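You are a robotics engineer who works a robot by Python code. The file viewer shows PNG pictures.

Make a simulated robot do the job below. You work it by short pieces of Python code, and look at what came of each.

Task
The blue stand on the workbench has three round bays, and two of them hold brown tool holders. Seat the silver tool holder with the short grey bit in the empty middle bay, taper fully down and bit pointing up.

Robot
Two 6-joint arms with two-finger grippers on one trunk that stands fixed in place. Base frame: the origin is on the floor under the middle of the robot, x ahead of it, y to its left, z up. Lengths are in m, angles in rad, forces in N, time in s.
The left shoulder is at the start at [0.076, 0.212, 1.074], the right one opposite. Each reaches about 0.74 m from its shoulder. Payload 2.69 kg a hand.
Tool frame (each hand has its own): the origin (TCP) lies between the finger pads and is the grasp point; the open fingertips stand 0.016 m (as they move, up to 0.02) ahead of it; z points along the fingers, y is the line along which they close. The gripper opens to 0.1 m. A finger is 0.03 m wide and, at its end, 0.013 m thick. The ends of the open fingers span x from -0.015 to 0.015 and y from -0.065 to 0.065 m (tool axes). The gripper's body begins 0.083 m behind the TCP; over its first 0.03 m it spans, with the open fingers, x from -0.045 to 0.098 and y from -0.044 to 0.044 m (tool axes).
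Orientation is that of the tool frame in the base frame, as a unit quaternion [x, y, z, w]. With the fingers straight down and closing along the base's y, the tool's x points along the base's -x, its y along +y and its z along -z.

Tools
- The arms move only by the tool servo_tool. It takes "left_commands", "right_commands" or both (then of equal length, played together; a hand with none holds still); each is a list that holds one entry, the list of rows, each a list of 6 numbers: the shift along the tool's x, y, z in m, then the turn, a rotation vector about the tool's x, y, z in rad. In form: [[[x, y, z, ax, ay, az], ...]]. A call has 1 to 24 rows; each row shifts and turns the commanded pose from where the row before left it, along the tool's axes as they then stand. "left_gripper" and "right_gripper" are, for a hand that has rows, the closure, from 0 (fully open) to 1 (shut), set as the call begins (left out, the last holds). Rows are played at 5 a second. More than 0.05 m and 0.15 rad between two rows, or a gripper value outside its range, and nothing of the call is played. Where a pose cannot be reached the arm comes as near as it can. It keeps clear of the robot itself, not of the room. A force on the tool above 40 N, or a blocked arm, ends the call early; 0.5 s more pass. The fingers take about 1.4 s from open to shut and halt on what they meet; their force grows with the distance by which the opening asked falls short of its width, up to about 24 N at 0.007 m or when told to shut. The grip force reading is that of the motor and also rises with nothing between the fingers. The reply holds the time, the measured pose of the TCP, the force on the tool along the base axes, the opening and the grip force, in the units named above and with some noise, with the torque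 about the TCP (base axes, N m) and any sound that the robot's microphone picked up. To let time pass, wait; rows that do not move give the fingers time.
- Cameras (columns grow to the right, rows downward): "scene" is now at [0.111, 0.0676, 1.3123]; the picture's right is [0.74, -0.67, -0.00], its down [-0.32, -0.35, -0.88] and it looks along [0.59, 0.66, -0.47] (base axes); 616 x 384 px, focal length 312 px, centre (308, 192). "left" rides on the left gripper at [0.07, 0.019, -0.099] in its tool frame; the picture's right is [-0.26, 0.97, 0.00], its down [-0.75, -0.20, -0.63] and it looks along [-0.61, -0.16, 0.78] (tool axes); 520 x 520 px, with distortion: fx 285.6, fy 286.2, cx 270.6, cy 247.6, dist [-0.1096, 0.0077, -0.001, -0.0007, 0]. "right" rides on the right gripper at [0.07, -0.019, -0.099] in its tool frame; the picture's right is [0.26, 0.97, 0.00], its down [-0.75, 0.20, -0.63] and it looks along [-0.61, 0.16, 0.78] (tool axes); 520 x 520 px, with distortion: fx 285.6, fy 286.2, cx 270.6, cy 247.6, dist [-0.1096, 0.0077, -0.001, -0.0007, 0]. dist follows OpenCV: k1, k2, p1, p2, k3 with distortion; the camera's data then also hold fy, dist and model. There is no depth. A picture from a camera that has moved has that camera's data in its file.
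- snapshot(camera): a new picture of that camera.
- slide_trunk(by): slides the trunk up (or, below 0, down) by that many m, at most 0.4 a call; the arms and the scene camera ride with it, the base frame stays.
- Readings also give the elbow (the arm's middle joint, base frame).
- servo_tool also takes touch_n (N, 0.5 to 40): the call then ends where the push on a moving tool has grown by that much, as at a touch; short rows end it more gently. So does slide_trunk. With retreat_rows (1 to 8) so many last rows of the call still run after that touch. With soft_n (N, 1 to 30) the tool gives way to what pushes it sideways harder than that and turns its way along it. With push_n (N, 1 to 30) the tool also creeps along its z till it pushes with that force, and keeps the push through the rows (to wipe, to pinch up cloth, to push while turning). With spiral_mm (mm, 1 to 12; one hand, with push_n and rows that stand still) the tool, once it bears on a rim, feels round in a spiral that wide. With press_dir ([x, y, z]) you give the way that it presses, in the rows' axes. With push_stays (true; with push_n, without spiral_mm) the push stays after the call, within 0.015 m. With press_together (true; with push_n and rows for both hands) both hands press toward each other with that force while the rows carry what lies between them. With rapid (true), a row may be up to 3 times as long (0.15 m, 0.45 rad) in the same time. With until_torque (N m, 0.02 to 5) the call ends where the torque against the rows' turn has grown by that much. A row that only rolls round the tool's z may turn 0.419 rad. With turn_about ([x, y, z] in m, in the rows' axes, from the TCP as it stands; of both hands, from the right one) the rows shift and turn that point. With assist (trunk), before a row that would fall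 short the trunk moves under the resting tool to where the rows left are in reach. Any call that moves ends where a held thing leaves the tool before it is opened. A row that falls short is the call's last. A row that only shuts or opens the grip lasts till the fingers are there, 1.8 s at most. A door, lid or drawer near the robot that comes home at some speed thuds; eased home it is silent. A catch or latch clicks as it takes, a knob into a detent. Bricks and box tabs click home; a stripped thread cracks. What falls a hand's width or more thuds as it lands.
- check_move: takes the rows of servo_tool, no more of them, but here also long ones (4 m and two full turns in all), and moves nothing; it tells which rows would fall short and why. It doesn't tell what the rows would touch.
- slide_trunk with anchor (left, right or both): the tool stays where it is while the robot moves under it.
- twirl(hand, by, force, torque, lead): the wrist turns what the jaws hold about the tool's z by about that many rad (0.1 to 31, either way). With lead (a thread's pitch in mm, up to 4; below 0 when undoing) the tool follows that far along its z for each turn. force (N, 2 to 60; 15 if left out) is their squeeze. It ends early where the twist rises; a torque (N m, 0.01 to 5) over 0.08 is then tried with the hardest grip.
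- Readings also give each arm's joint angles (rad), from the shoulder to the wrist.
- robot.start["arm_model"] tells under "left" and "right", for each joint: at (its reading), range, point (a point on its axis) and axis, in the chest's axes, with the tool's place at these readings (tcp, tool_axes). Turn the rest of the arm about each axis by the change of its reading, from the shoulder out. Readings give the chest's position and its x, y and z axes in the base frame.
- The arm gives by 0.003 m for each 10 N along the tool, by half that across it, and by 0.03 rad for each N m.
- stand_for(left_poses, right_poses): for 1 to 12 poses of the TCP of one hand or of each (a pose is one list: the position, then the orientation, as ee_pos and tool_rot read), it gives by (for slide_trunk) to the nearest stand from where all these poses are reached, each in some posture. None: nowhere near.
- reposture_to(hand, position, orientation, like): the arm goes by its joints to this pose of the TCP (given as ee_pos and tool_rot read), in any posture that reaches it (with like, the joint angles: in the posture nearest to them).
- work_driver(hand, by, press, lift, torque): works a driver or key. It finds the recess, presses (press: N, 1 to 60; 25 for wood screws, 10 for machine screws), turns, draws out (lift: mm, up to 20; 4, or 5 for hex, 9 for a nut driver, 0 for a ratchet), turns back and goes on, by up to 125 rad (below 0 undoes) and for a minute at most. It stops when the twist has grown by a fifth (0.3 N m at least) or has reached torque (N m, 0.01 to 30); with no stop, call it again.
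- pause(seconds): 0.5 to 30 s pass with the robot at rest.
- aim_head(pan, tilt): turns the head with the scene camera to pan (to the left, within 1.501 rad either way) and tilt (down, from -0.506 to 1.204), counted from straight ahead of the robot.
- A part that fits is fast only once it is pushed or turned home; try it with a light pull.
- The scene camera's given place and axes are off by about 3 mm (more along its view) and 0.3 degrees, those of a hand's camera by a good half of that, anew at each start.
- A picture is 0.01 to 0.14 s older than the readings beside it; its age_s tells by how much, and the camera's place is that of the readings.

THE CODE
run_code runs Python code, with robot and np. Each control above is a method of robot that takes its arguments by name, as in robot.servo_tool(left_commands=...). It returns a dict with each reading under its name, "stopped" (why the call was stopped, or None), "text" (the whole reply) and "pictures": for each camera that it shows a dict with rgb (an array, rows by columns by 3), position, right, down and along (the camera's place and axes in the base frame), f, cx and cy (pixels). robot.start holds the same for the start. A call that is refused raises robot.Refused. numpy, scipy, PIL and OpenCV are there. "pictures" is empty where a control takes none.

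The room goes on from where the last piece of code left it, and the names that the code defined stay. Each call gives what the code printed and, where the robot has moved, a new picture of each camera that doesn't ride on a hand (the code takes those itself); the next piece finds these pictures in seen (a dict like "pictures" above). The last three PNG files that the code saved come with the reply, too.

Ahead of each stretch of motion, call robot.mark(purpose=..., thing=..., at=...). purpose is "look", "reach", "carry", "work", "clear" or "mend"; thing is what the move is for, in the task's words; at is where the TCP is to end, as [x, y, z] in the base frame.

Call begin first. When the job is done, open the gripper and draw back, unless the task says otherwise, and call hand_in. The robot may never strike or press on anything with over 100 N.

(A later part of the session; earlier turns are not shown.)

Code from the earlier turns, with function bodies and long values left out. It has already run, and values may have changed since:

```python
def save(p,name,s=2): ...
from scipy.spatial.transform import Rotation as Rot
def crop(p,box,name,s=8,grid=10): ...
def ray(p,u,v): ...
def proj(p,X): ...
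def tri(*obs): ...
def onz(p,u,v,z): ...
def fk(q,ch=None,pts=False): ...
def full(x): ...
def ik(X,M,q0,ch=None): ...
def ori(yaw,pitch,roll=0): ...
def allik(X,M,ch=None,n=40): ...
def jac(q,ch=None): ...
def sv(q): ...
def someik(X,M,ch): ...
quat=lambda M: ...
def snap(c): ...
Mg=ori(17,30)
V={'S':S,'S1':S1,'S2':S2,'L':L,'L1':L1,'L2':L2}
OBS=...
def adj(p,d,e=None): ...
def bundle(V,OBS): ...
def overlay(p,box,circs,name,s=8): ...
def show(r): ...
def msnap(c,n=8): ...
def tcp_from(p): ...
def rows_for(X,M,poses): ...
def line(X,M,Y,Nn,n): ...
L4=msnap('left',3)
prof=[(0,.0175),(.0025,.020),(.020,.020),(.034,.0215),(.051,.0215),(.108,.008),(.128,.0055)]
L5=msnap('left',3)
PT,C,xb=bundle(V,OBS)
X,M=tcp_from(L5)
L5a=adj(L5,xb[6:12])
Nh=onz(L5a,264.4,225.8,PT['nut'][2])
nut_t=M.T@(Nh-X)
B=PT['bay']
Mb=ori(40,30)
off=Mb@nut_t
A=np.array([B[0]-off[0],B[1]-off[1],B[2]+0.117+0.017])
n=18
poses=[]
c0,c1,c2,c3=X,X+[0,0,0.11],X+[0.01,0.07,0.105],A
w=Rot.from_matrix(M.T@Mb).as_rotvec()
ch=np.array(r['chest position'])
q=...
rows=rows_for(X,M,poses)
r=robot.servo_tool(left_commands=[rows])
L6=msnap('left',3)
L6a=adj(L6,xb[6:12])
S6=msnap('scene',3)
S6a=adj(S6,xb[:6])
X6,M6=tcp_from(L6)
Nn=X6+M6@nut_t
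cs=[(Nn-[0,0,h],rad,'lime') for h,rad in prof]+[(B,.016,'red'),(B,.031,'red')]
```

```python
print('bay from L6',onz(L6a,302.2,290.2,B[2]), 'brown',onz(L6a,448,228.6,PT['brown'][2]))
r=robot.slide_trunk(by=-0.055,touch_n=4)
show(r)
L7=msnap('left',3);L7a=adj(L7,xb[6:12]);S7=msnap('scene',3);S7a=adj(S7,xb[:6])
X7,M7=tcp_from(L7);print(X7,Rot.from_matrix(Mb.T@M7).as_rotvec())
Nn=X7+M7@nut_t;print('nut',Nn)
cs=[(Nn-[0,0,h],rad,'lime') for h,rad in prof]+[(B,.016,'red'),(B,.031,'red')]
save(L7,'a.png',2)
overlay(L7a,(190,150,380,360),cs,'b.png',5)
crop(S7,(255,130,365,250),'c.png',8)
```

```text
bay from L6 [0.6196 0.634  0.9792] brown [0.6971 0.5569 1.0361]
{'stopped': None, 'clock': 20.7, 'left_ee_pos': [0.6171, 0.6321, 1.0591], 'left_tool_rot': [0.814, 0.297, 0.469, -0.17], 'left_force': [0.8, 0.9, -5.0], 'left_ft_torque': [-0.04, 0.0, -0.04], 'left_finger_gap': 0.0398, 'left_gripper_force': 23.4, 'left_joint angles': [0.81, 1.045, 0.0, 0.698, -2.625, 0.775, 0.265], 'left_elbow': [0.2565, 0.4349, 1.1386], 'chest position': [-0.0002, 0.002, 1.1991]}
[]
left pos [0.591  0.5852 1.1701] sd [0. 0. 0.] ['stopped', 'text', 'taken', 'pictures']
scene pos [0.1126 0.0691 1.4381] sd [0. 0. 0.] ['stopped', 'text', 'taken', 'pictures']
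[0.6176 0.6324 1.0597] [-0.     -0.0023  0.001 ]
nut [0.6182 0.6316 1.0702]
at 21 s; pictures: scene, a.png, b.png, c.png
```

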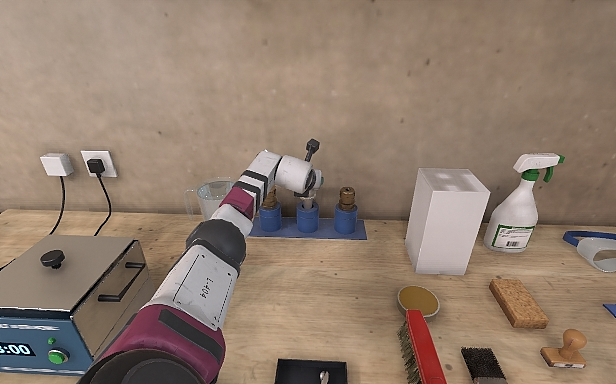

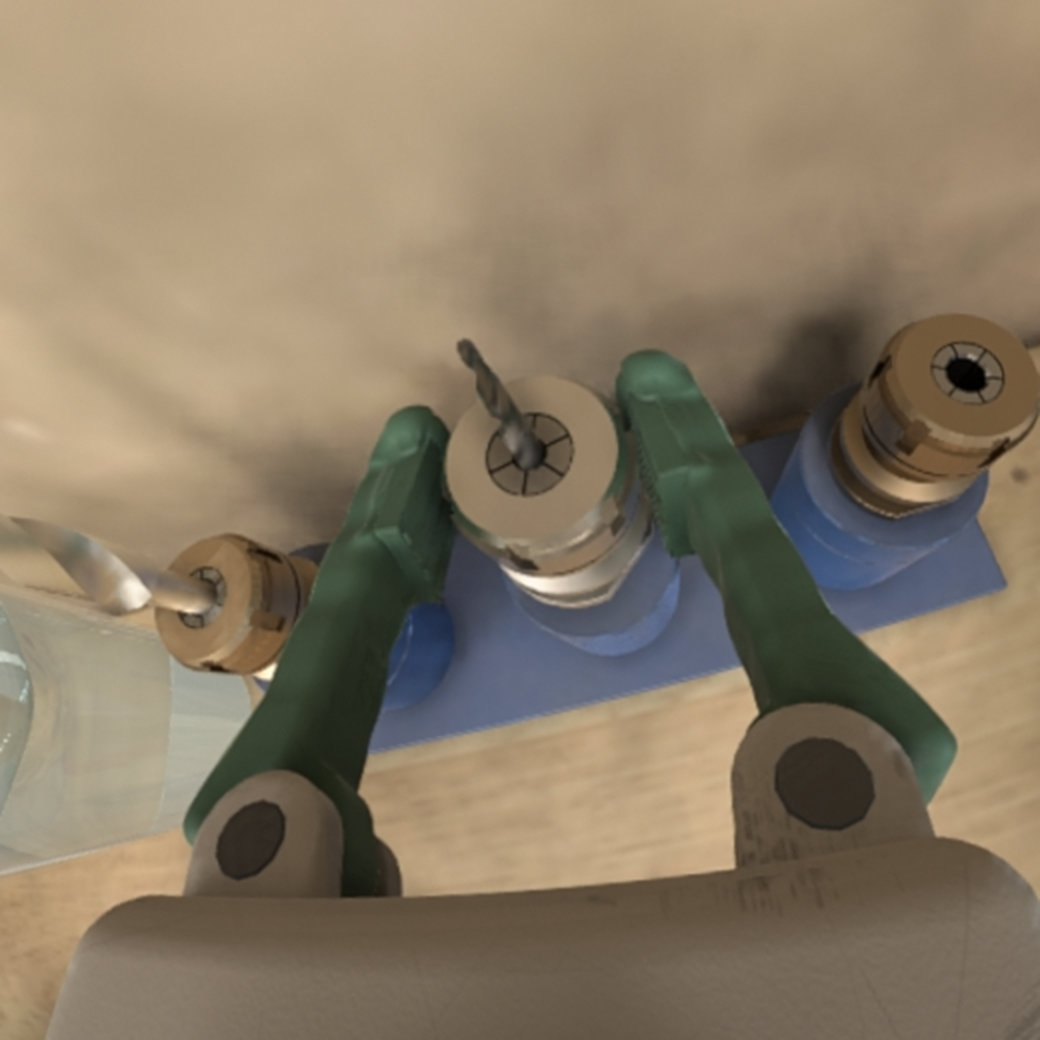

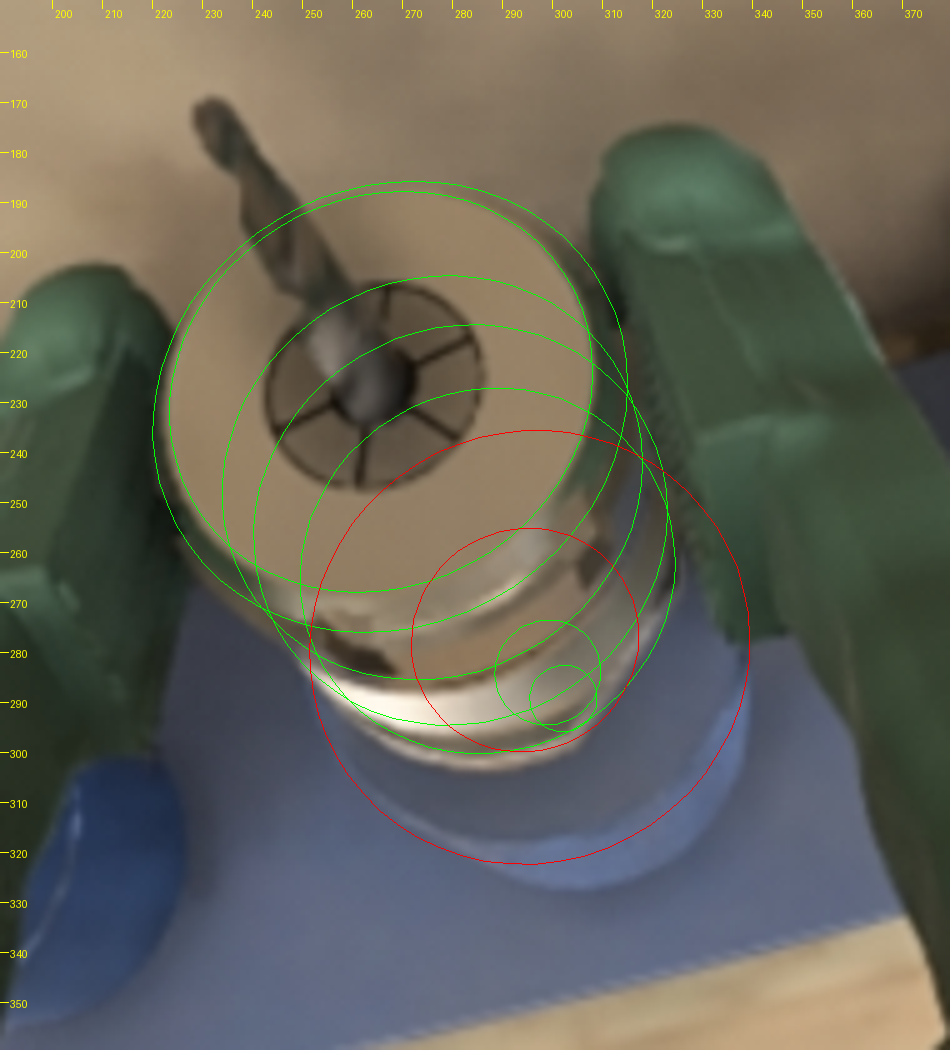

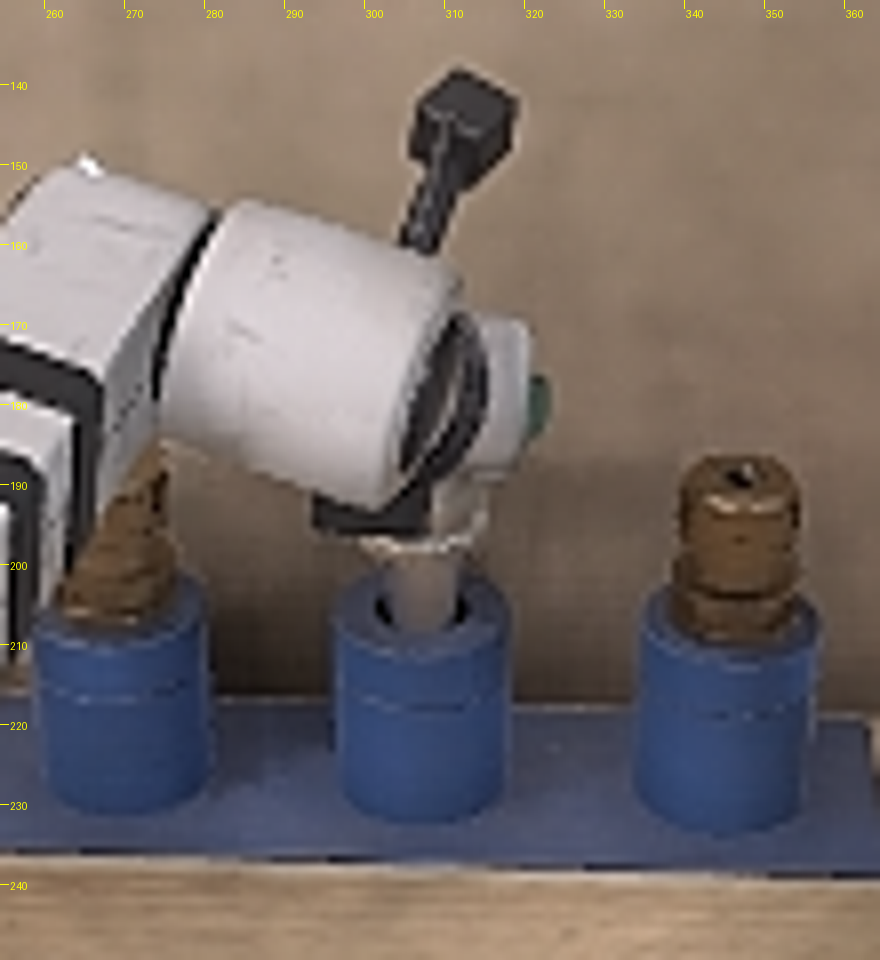

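```python
B2=onz(L7a,295.3,273.8,B[2]);print(B2)
print('brown',tri((L6a,448,228.6),(L7a,483,186.5),(C['L4'],102,54.2)))
d=np.r_[(B2-Nn)[:2],0];print(d);assert np.linalg.norm(d)<0.006
poses=[(X7+d*min(1,(i+1)/2)-[0,0,z],M7) for i,z in enumerate([.005,.010,.015,.020,.024,.027,.029,.031,.0325,.034,.0355,.037,.0385,.040,.0415,.043])]
robot.mark(purpose="carry",thing="silver tool holder into the middle bay",at=(X7+d-[0,0,.035]).tolist())
r=robot.servo_tool(left_commands=[rows_for(X7,M7,poses)],touch_n=10)
show(r)
L8=msnap('left',3);L8a=adj(L8,xb[6:12]);S8=msnap('scene',3);S8a=adj(S8,xb[:6])
X8,M8=tcp_from(L8);print(X8,Rot.from_matrix(Mb.T@M8).as_rotvec())
Nn=X8+M8@nut_t;print('nut',Nn)
cs=[(Nn-[0,0,h],rad,'lime') for h,rad in prof[:5]]+[(B2,.031,'red')]
save(L8,'a.png',2)
overlay(L8a,(190,150,380,360),cs,'b.png',5)
crop(S8,(255,130,365,250),'c.png',8)
```

```text
[0.621  0.6337 0.9792]
brown (array([0.6975, 0.5571, 1.035 ]), [0.0004, 0.0002, 0.0004])
[0.0028 0.0021 0.    ]
{'stopped': "stopped in row 15 (left hand): the force on the tool changed by as much as was asked; the commanded pose now lies on the row's line, as far along as the tool got", 'clock': 24.2, 'left_ee_pos': [0.6201, 0.6337, 1.0256], 'left_tool_rot': [0.813, 0.295, 0.472, -0.171], 'left_force': [-0.1, -0.2, -2.2], 'left_ft_torque': [0.03, -0.03, -0.01], 'left_finger_gap': 0.0398, 'left_gripper_force': 23.4, 'left_joint angles': [0.805, 0.997, 0.0, 0.588, -2.628, 0.651, 0.232], 'left_elbow': [0.2618, 0.4258, 1.133], "left joints allow a turn about the tool's z of": [3.142, -2.793], 'chest position': [0.0015, 0.0012, 1.1991]}
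["stopped in row 15 (left hand): the force on the tool changed by as much as was asked; the commanded pose now lies on the row's line, as far along as the tool got"]
left pos [0.5928 0.5856 1.1361] sd [0. 0. 0.] ['stopped', 'text', 'taken', 'pictures']
scene pos [0.1114 0.0678 1.4382] sd [0. 0. 0.] ['stopped', 'text', 'taken', 'pictures']
[0.62   0.6333 1.0261] [-0.0002  0.0042  0.0015]
nut [0.6205 0.6324 1.0366]
at 24 s; pictures: scene, a.png, b.png, c.png
```

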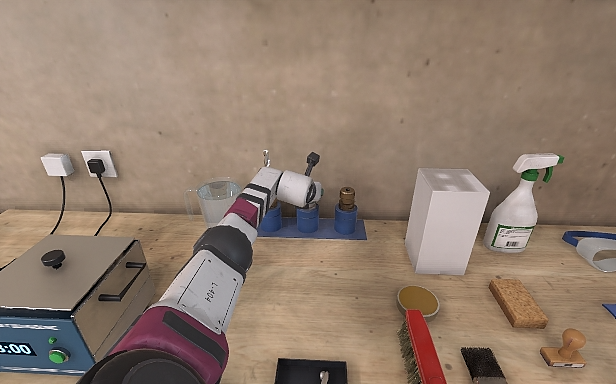

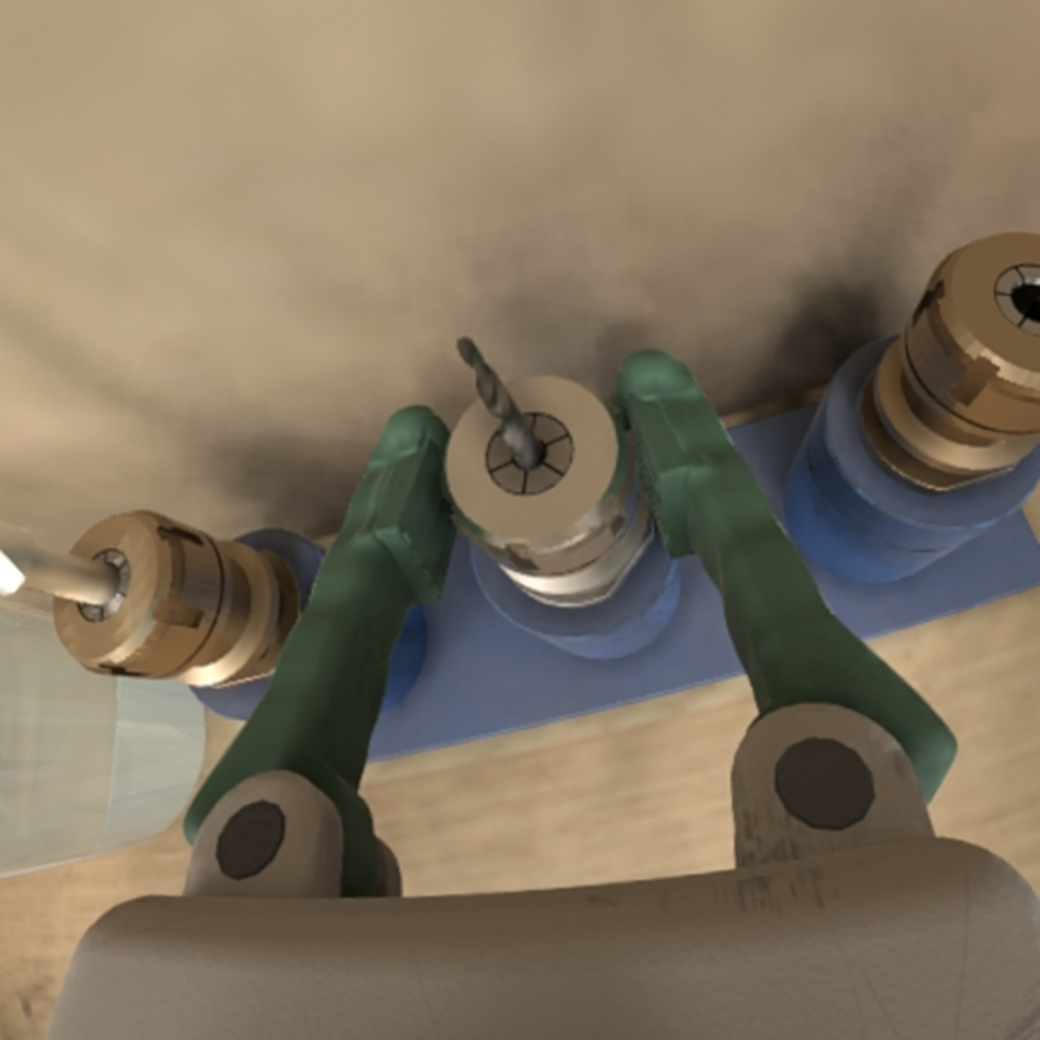

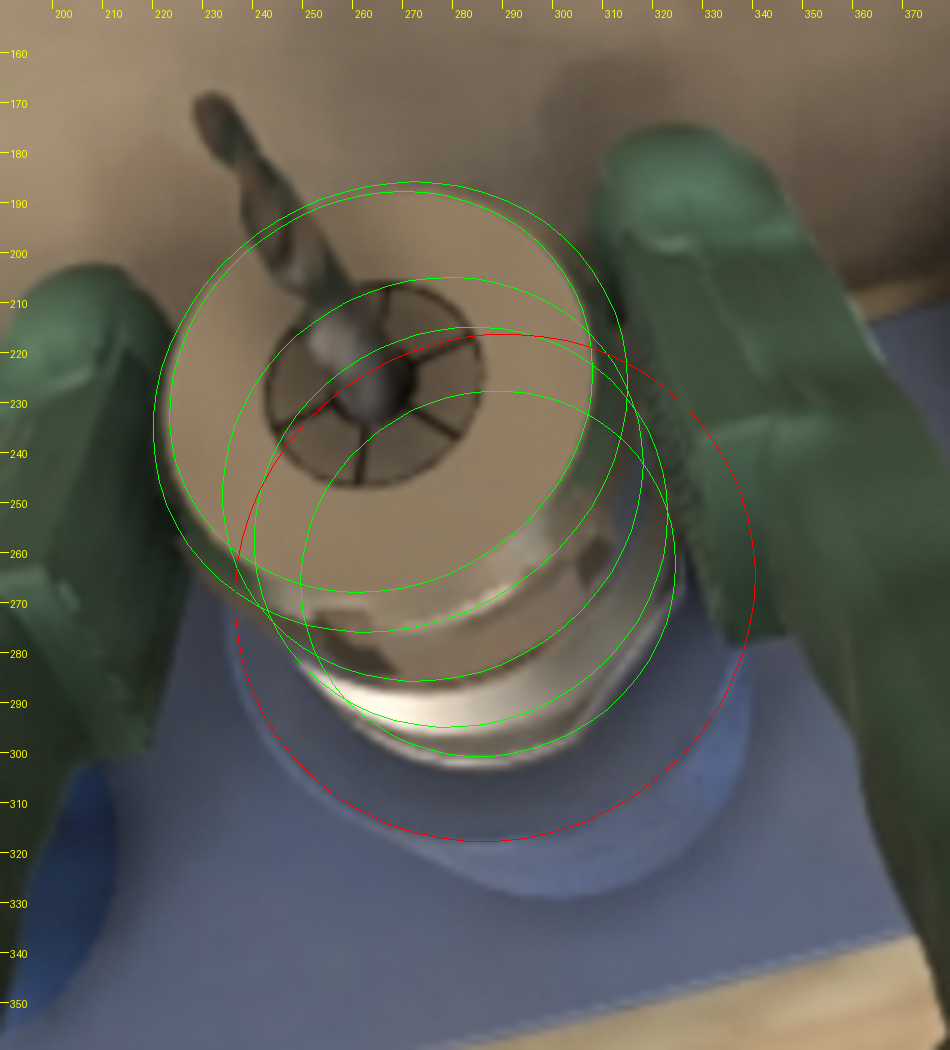

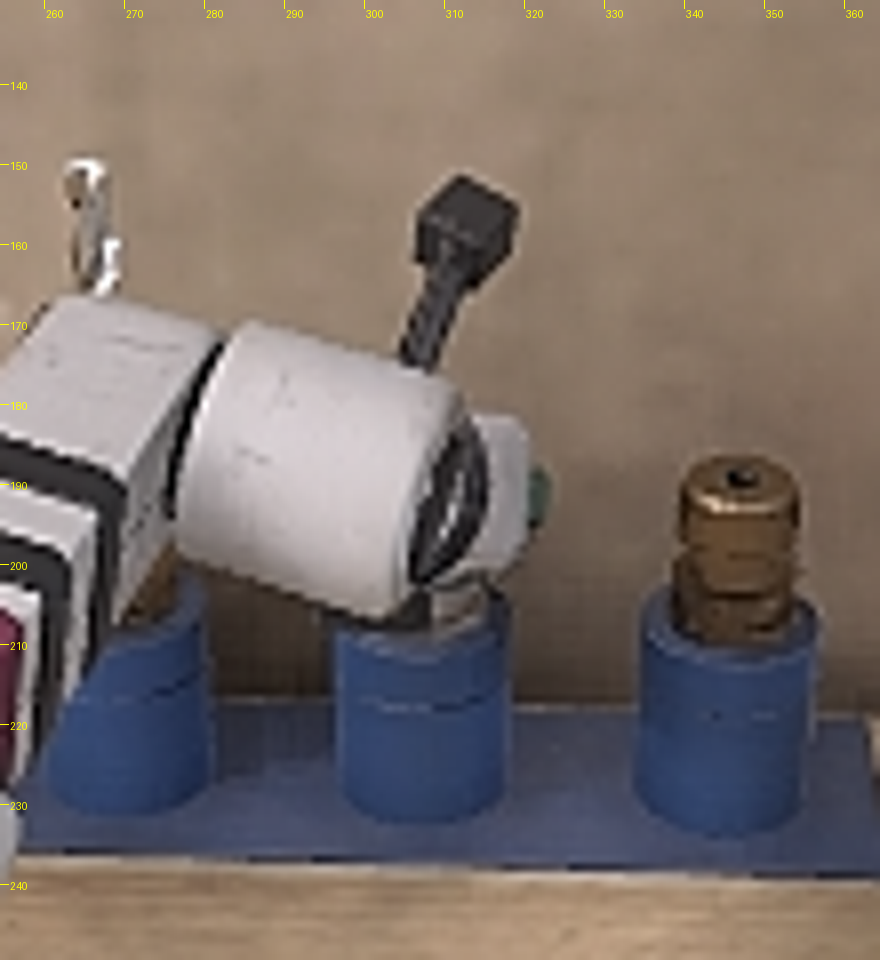

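```python
E=X8-0.15*M8[:,2]+[0,0,0.04];Me=ori(32,30)
q,e=ik(E,Me,np.array(r['left_joint angles']),np.array(r['chest position']));print(E,q,e,fk(q,np.array(r['chest position']),True)[2][3:6])
robot.mark(purpose="clear",thing="silver tool holder",at=E.tolist())
r=robot.servo_tool(left_commands=[[[0]*6]],left_gripper=0.3)
show(r)
assert r['left_finger_gap']>0.06 and e<1e-3
poses=[];n=10;w=Rot.from_matrix(M8.T@Me).as_rotvec()
for i in range(1,n+1):
    s=i/n;s=s*s*(3-2*s)
    poses.append((X8-0.15*s*M8[:,2]+[0,0,0.04*s*s],M8@Rot.from_rotvec(w*s*s).as_matrix()))
r=robot.servo_tool(left_commands=[rows_for(X8,M8,poses)],left_gripper=0.0)
show(r)
L9=msnap('left',3);L9a=adj(L9,xb[6:12]);S9=msnap('scene',4);S9a=adj(S9,xb[:6])
save(L9,'a.png',2)
u,v=proj(L9a,[B2[0],B2[1],1.035])[0].astype(int);print(u,v)
crop(L9,(max(0,u-165),max(0,v-85),min(520,u+185),v+150),'b.png',4)
crop(S9,(250,140,370,245),'c.png',8)
```

```text
[0.5202 0.5496 1.1405] [ 0.3528  1.514   0.      1.5586 -2.2597  1.0656  0.716 ] 1.3359978402112163e-12 [[0.1385 0.4957 1.1989]
 [0.2122 0.5163 1.2226]
 [0.3696 0.4556 1.243 ]]
{'stopped': None, 'clock': 25.7, 'left_ee_pos': [0.6202, 0.6349, 1.0232], 'left_tool_rot': [0.815, 0.296, 0.468, -0.17], 'left_force': [0.0, 0.0, 0.1], 'left_mean force': [-0.27, -0.24, -0.14], 'left_ft_torque': [0.0, -0.03, 0.01], 'left_finger_gap': 0.0696, 'left_gripper_force': 0.1, 'left_joint angles': [0.819, 0.995, 0.0, 0.56, -2.616, 0.646, 0.211], 'left_elbow': [0.2663, 0.4284, 1.1344], "left joints allow a turn about the tool's z of": [3.142, -2.793], 'chest position': [0.0014, 0.0011, 1.1992]}
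[]
{'stopped': None, 'clock': 28.2, 'left_ee_pos': [0.521, 0.5504, 1.1381], 'left_tool_rot': [0.832, 0.244, 0.479, -0.137], 'left_force': [-0.4, 0.4, -0.6], 'left_ft_torque': [0.02, 0.0, 0.01], 'left_finger_gap': 0.0994, 'left_gripper_force': 0.1, 'left_joint angles': [0.363, 1.499, 0.0, 1.543, -2.265, 1.07, 0.707], 'left_elbow': [0.1405, 0.4903, 1.1958], "left joints allow a turn about the tool's z of": [3.665, -2.269], 'chest position': [0.0013, 0.0011, 1.1992]}
[]
left pos [0.4881 0.5081 1.2494] sd [0. 0. 0.] ['stopped', 'text', 'taken', 'pictures']
scene pos [0.1111 0.0677 1.4383] sd [0. 0. 0.] ['stopped', 'text', 'taken', 'pictures']
258 157
at 28 s; pictures: scene, a.png, b.png, c.png
```

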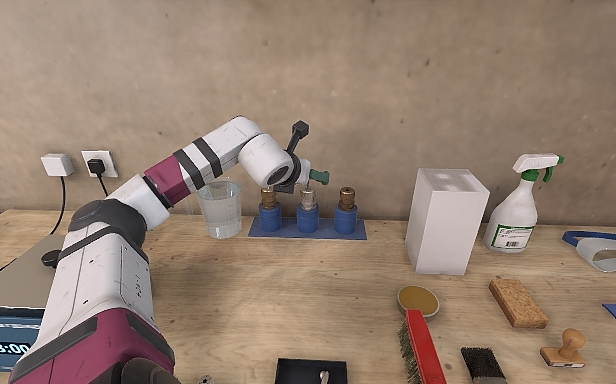

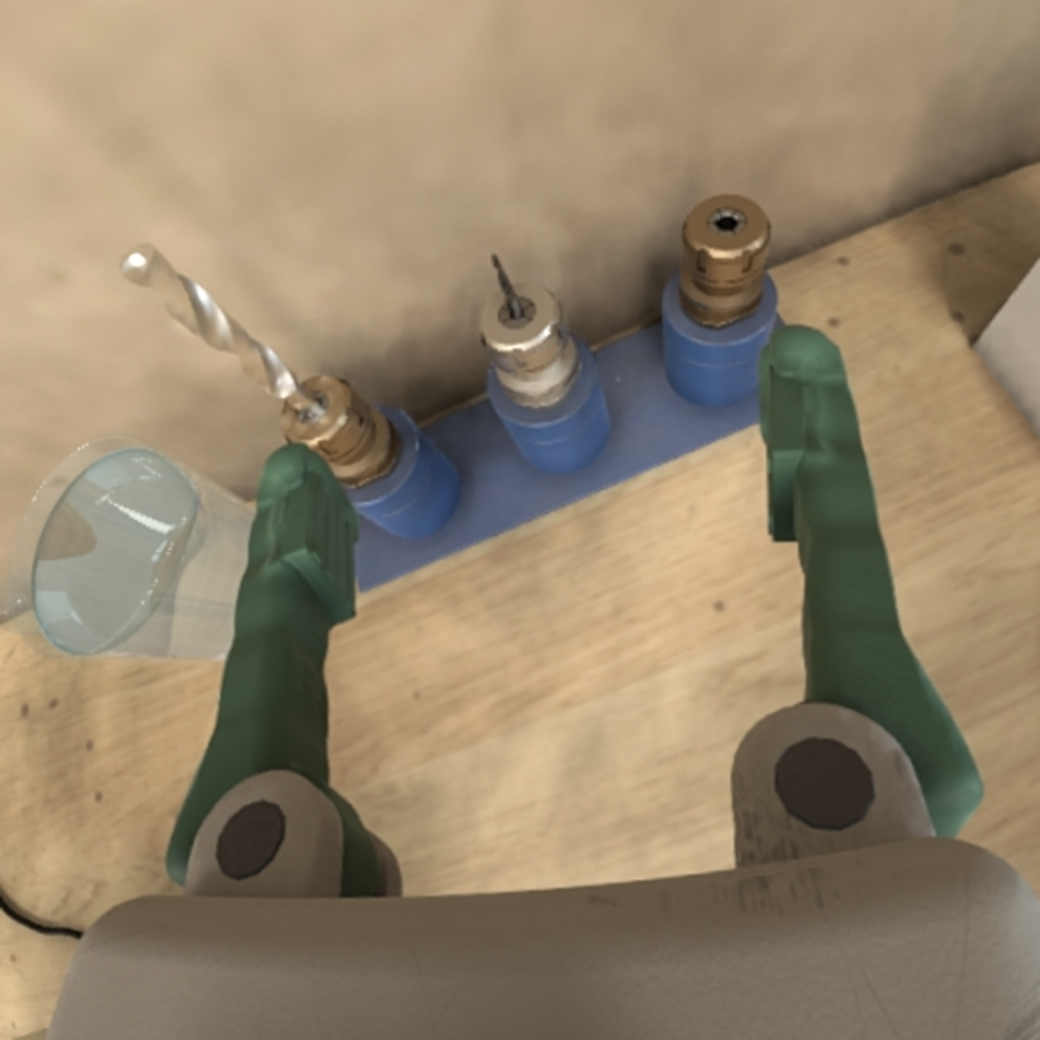

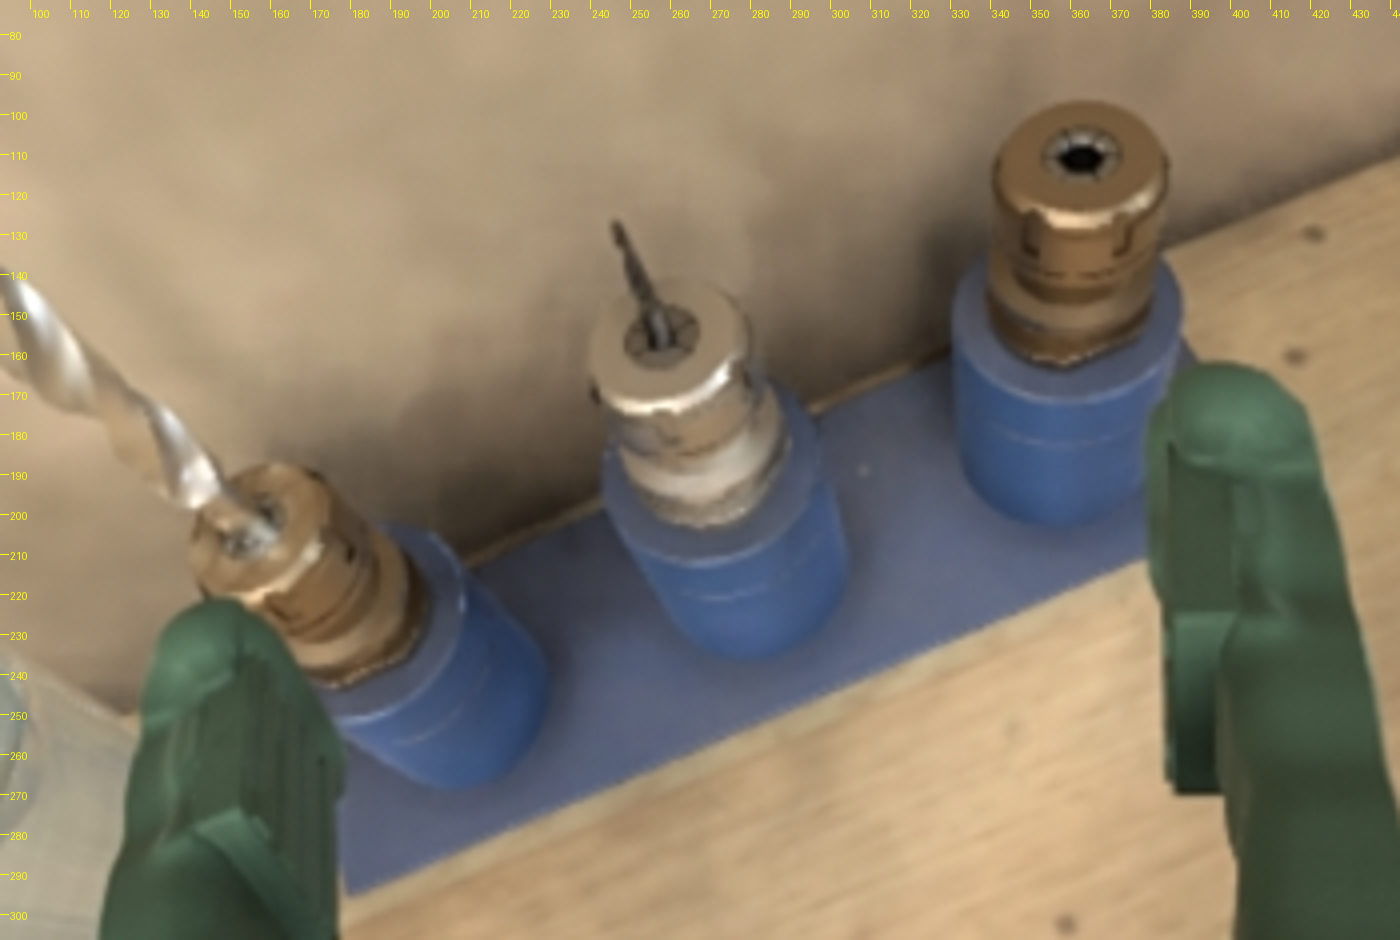

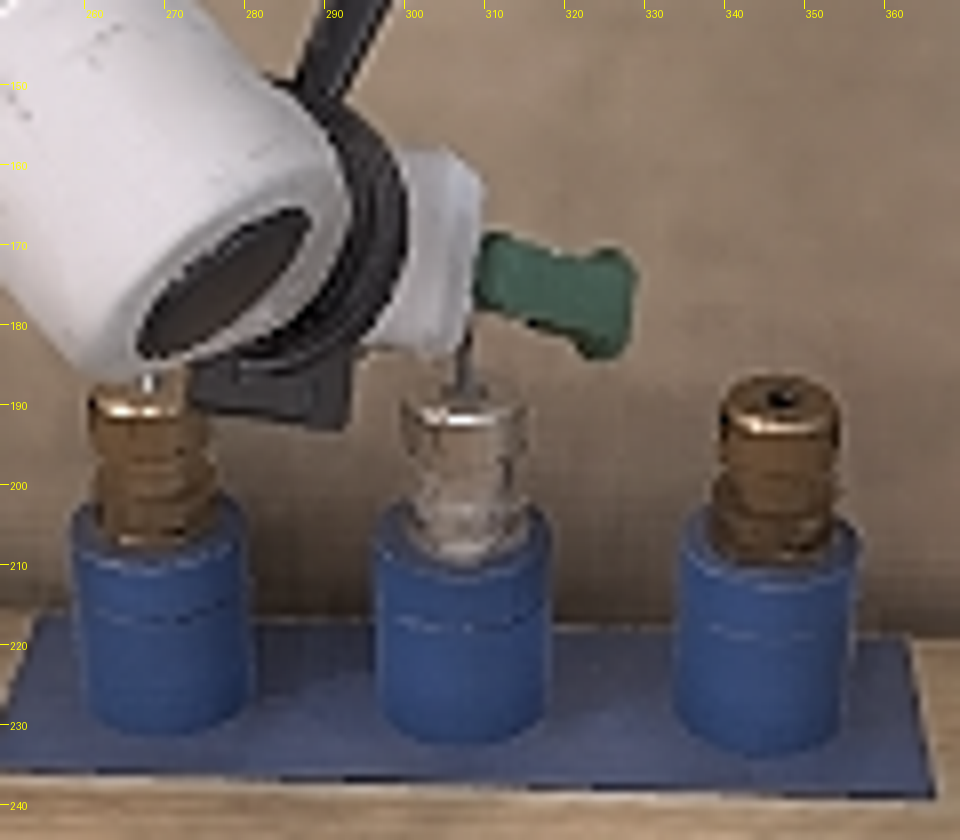

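```python
a=onz(L9a,155.5,203.5,1.035);b=onz(L9a,362.8,110.5,1.035);m=onz(L9a,257.7,155.5,1.035)
print(a,b,m,'offset from midpoint',m-(a+b)/2)
print('tip predicted if upright',proj(L9a,m+[0,0,0.0386]),'seen (246.7,127.3)')
```

```text
[0.5436 0.7135 1.035 ] [0.6997 0.5574 1.035 ] [0.6227 0.6351 1.035 ] offset from midpoint [ 0.001  -0.0003  0.    ]
tip predicted if upright [[246.0393 127.1232]] seen (246.7,127.3)
at 28 s; pictures: none, as the robot has not moved
```

Request:
hand_in()

```text
Handed in.
```

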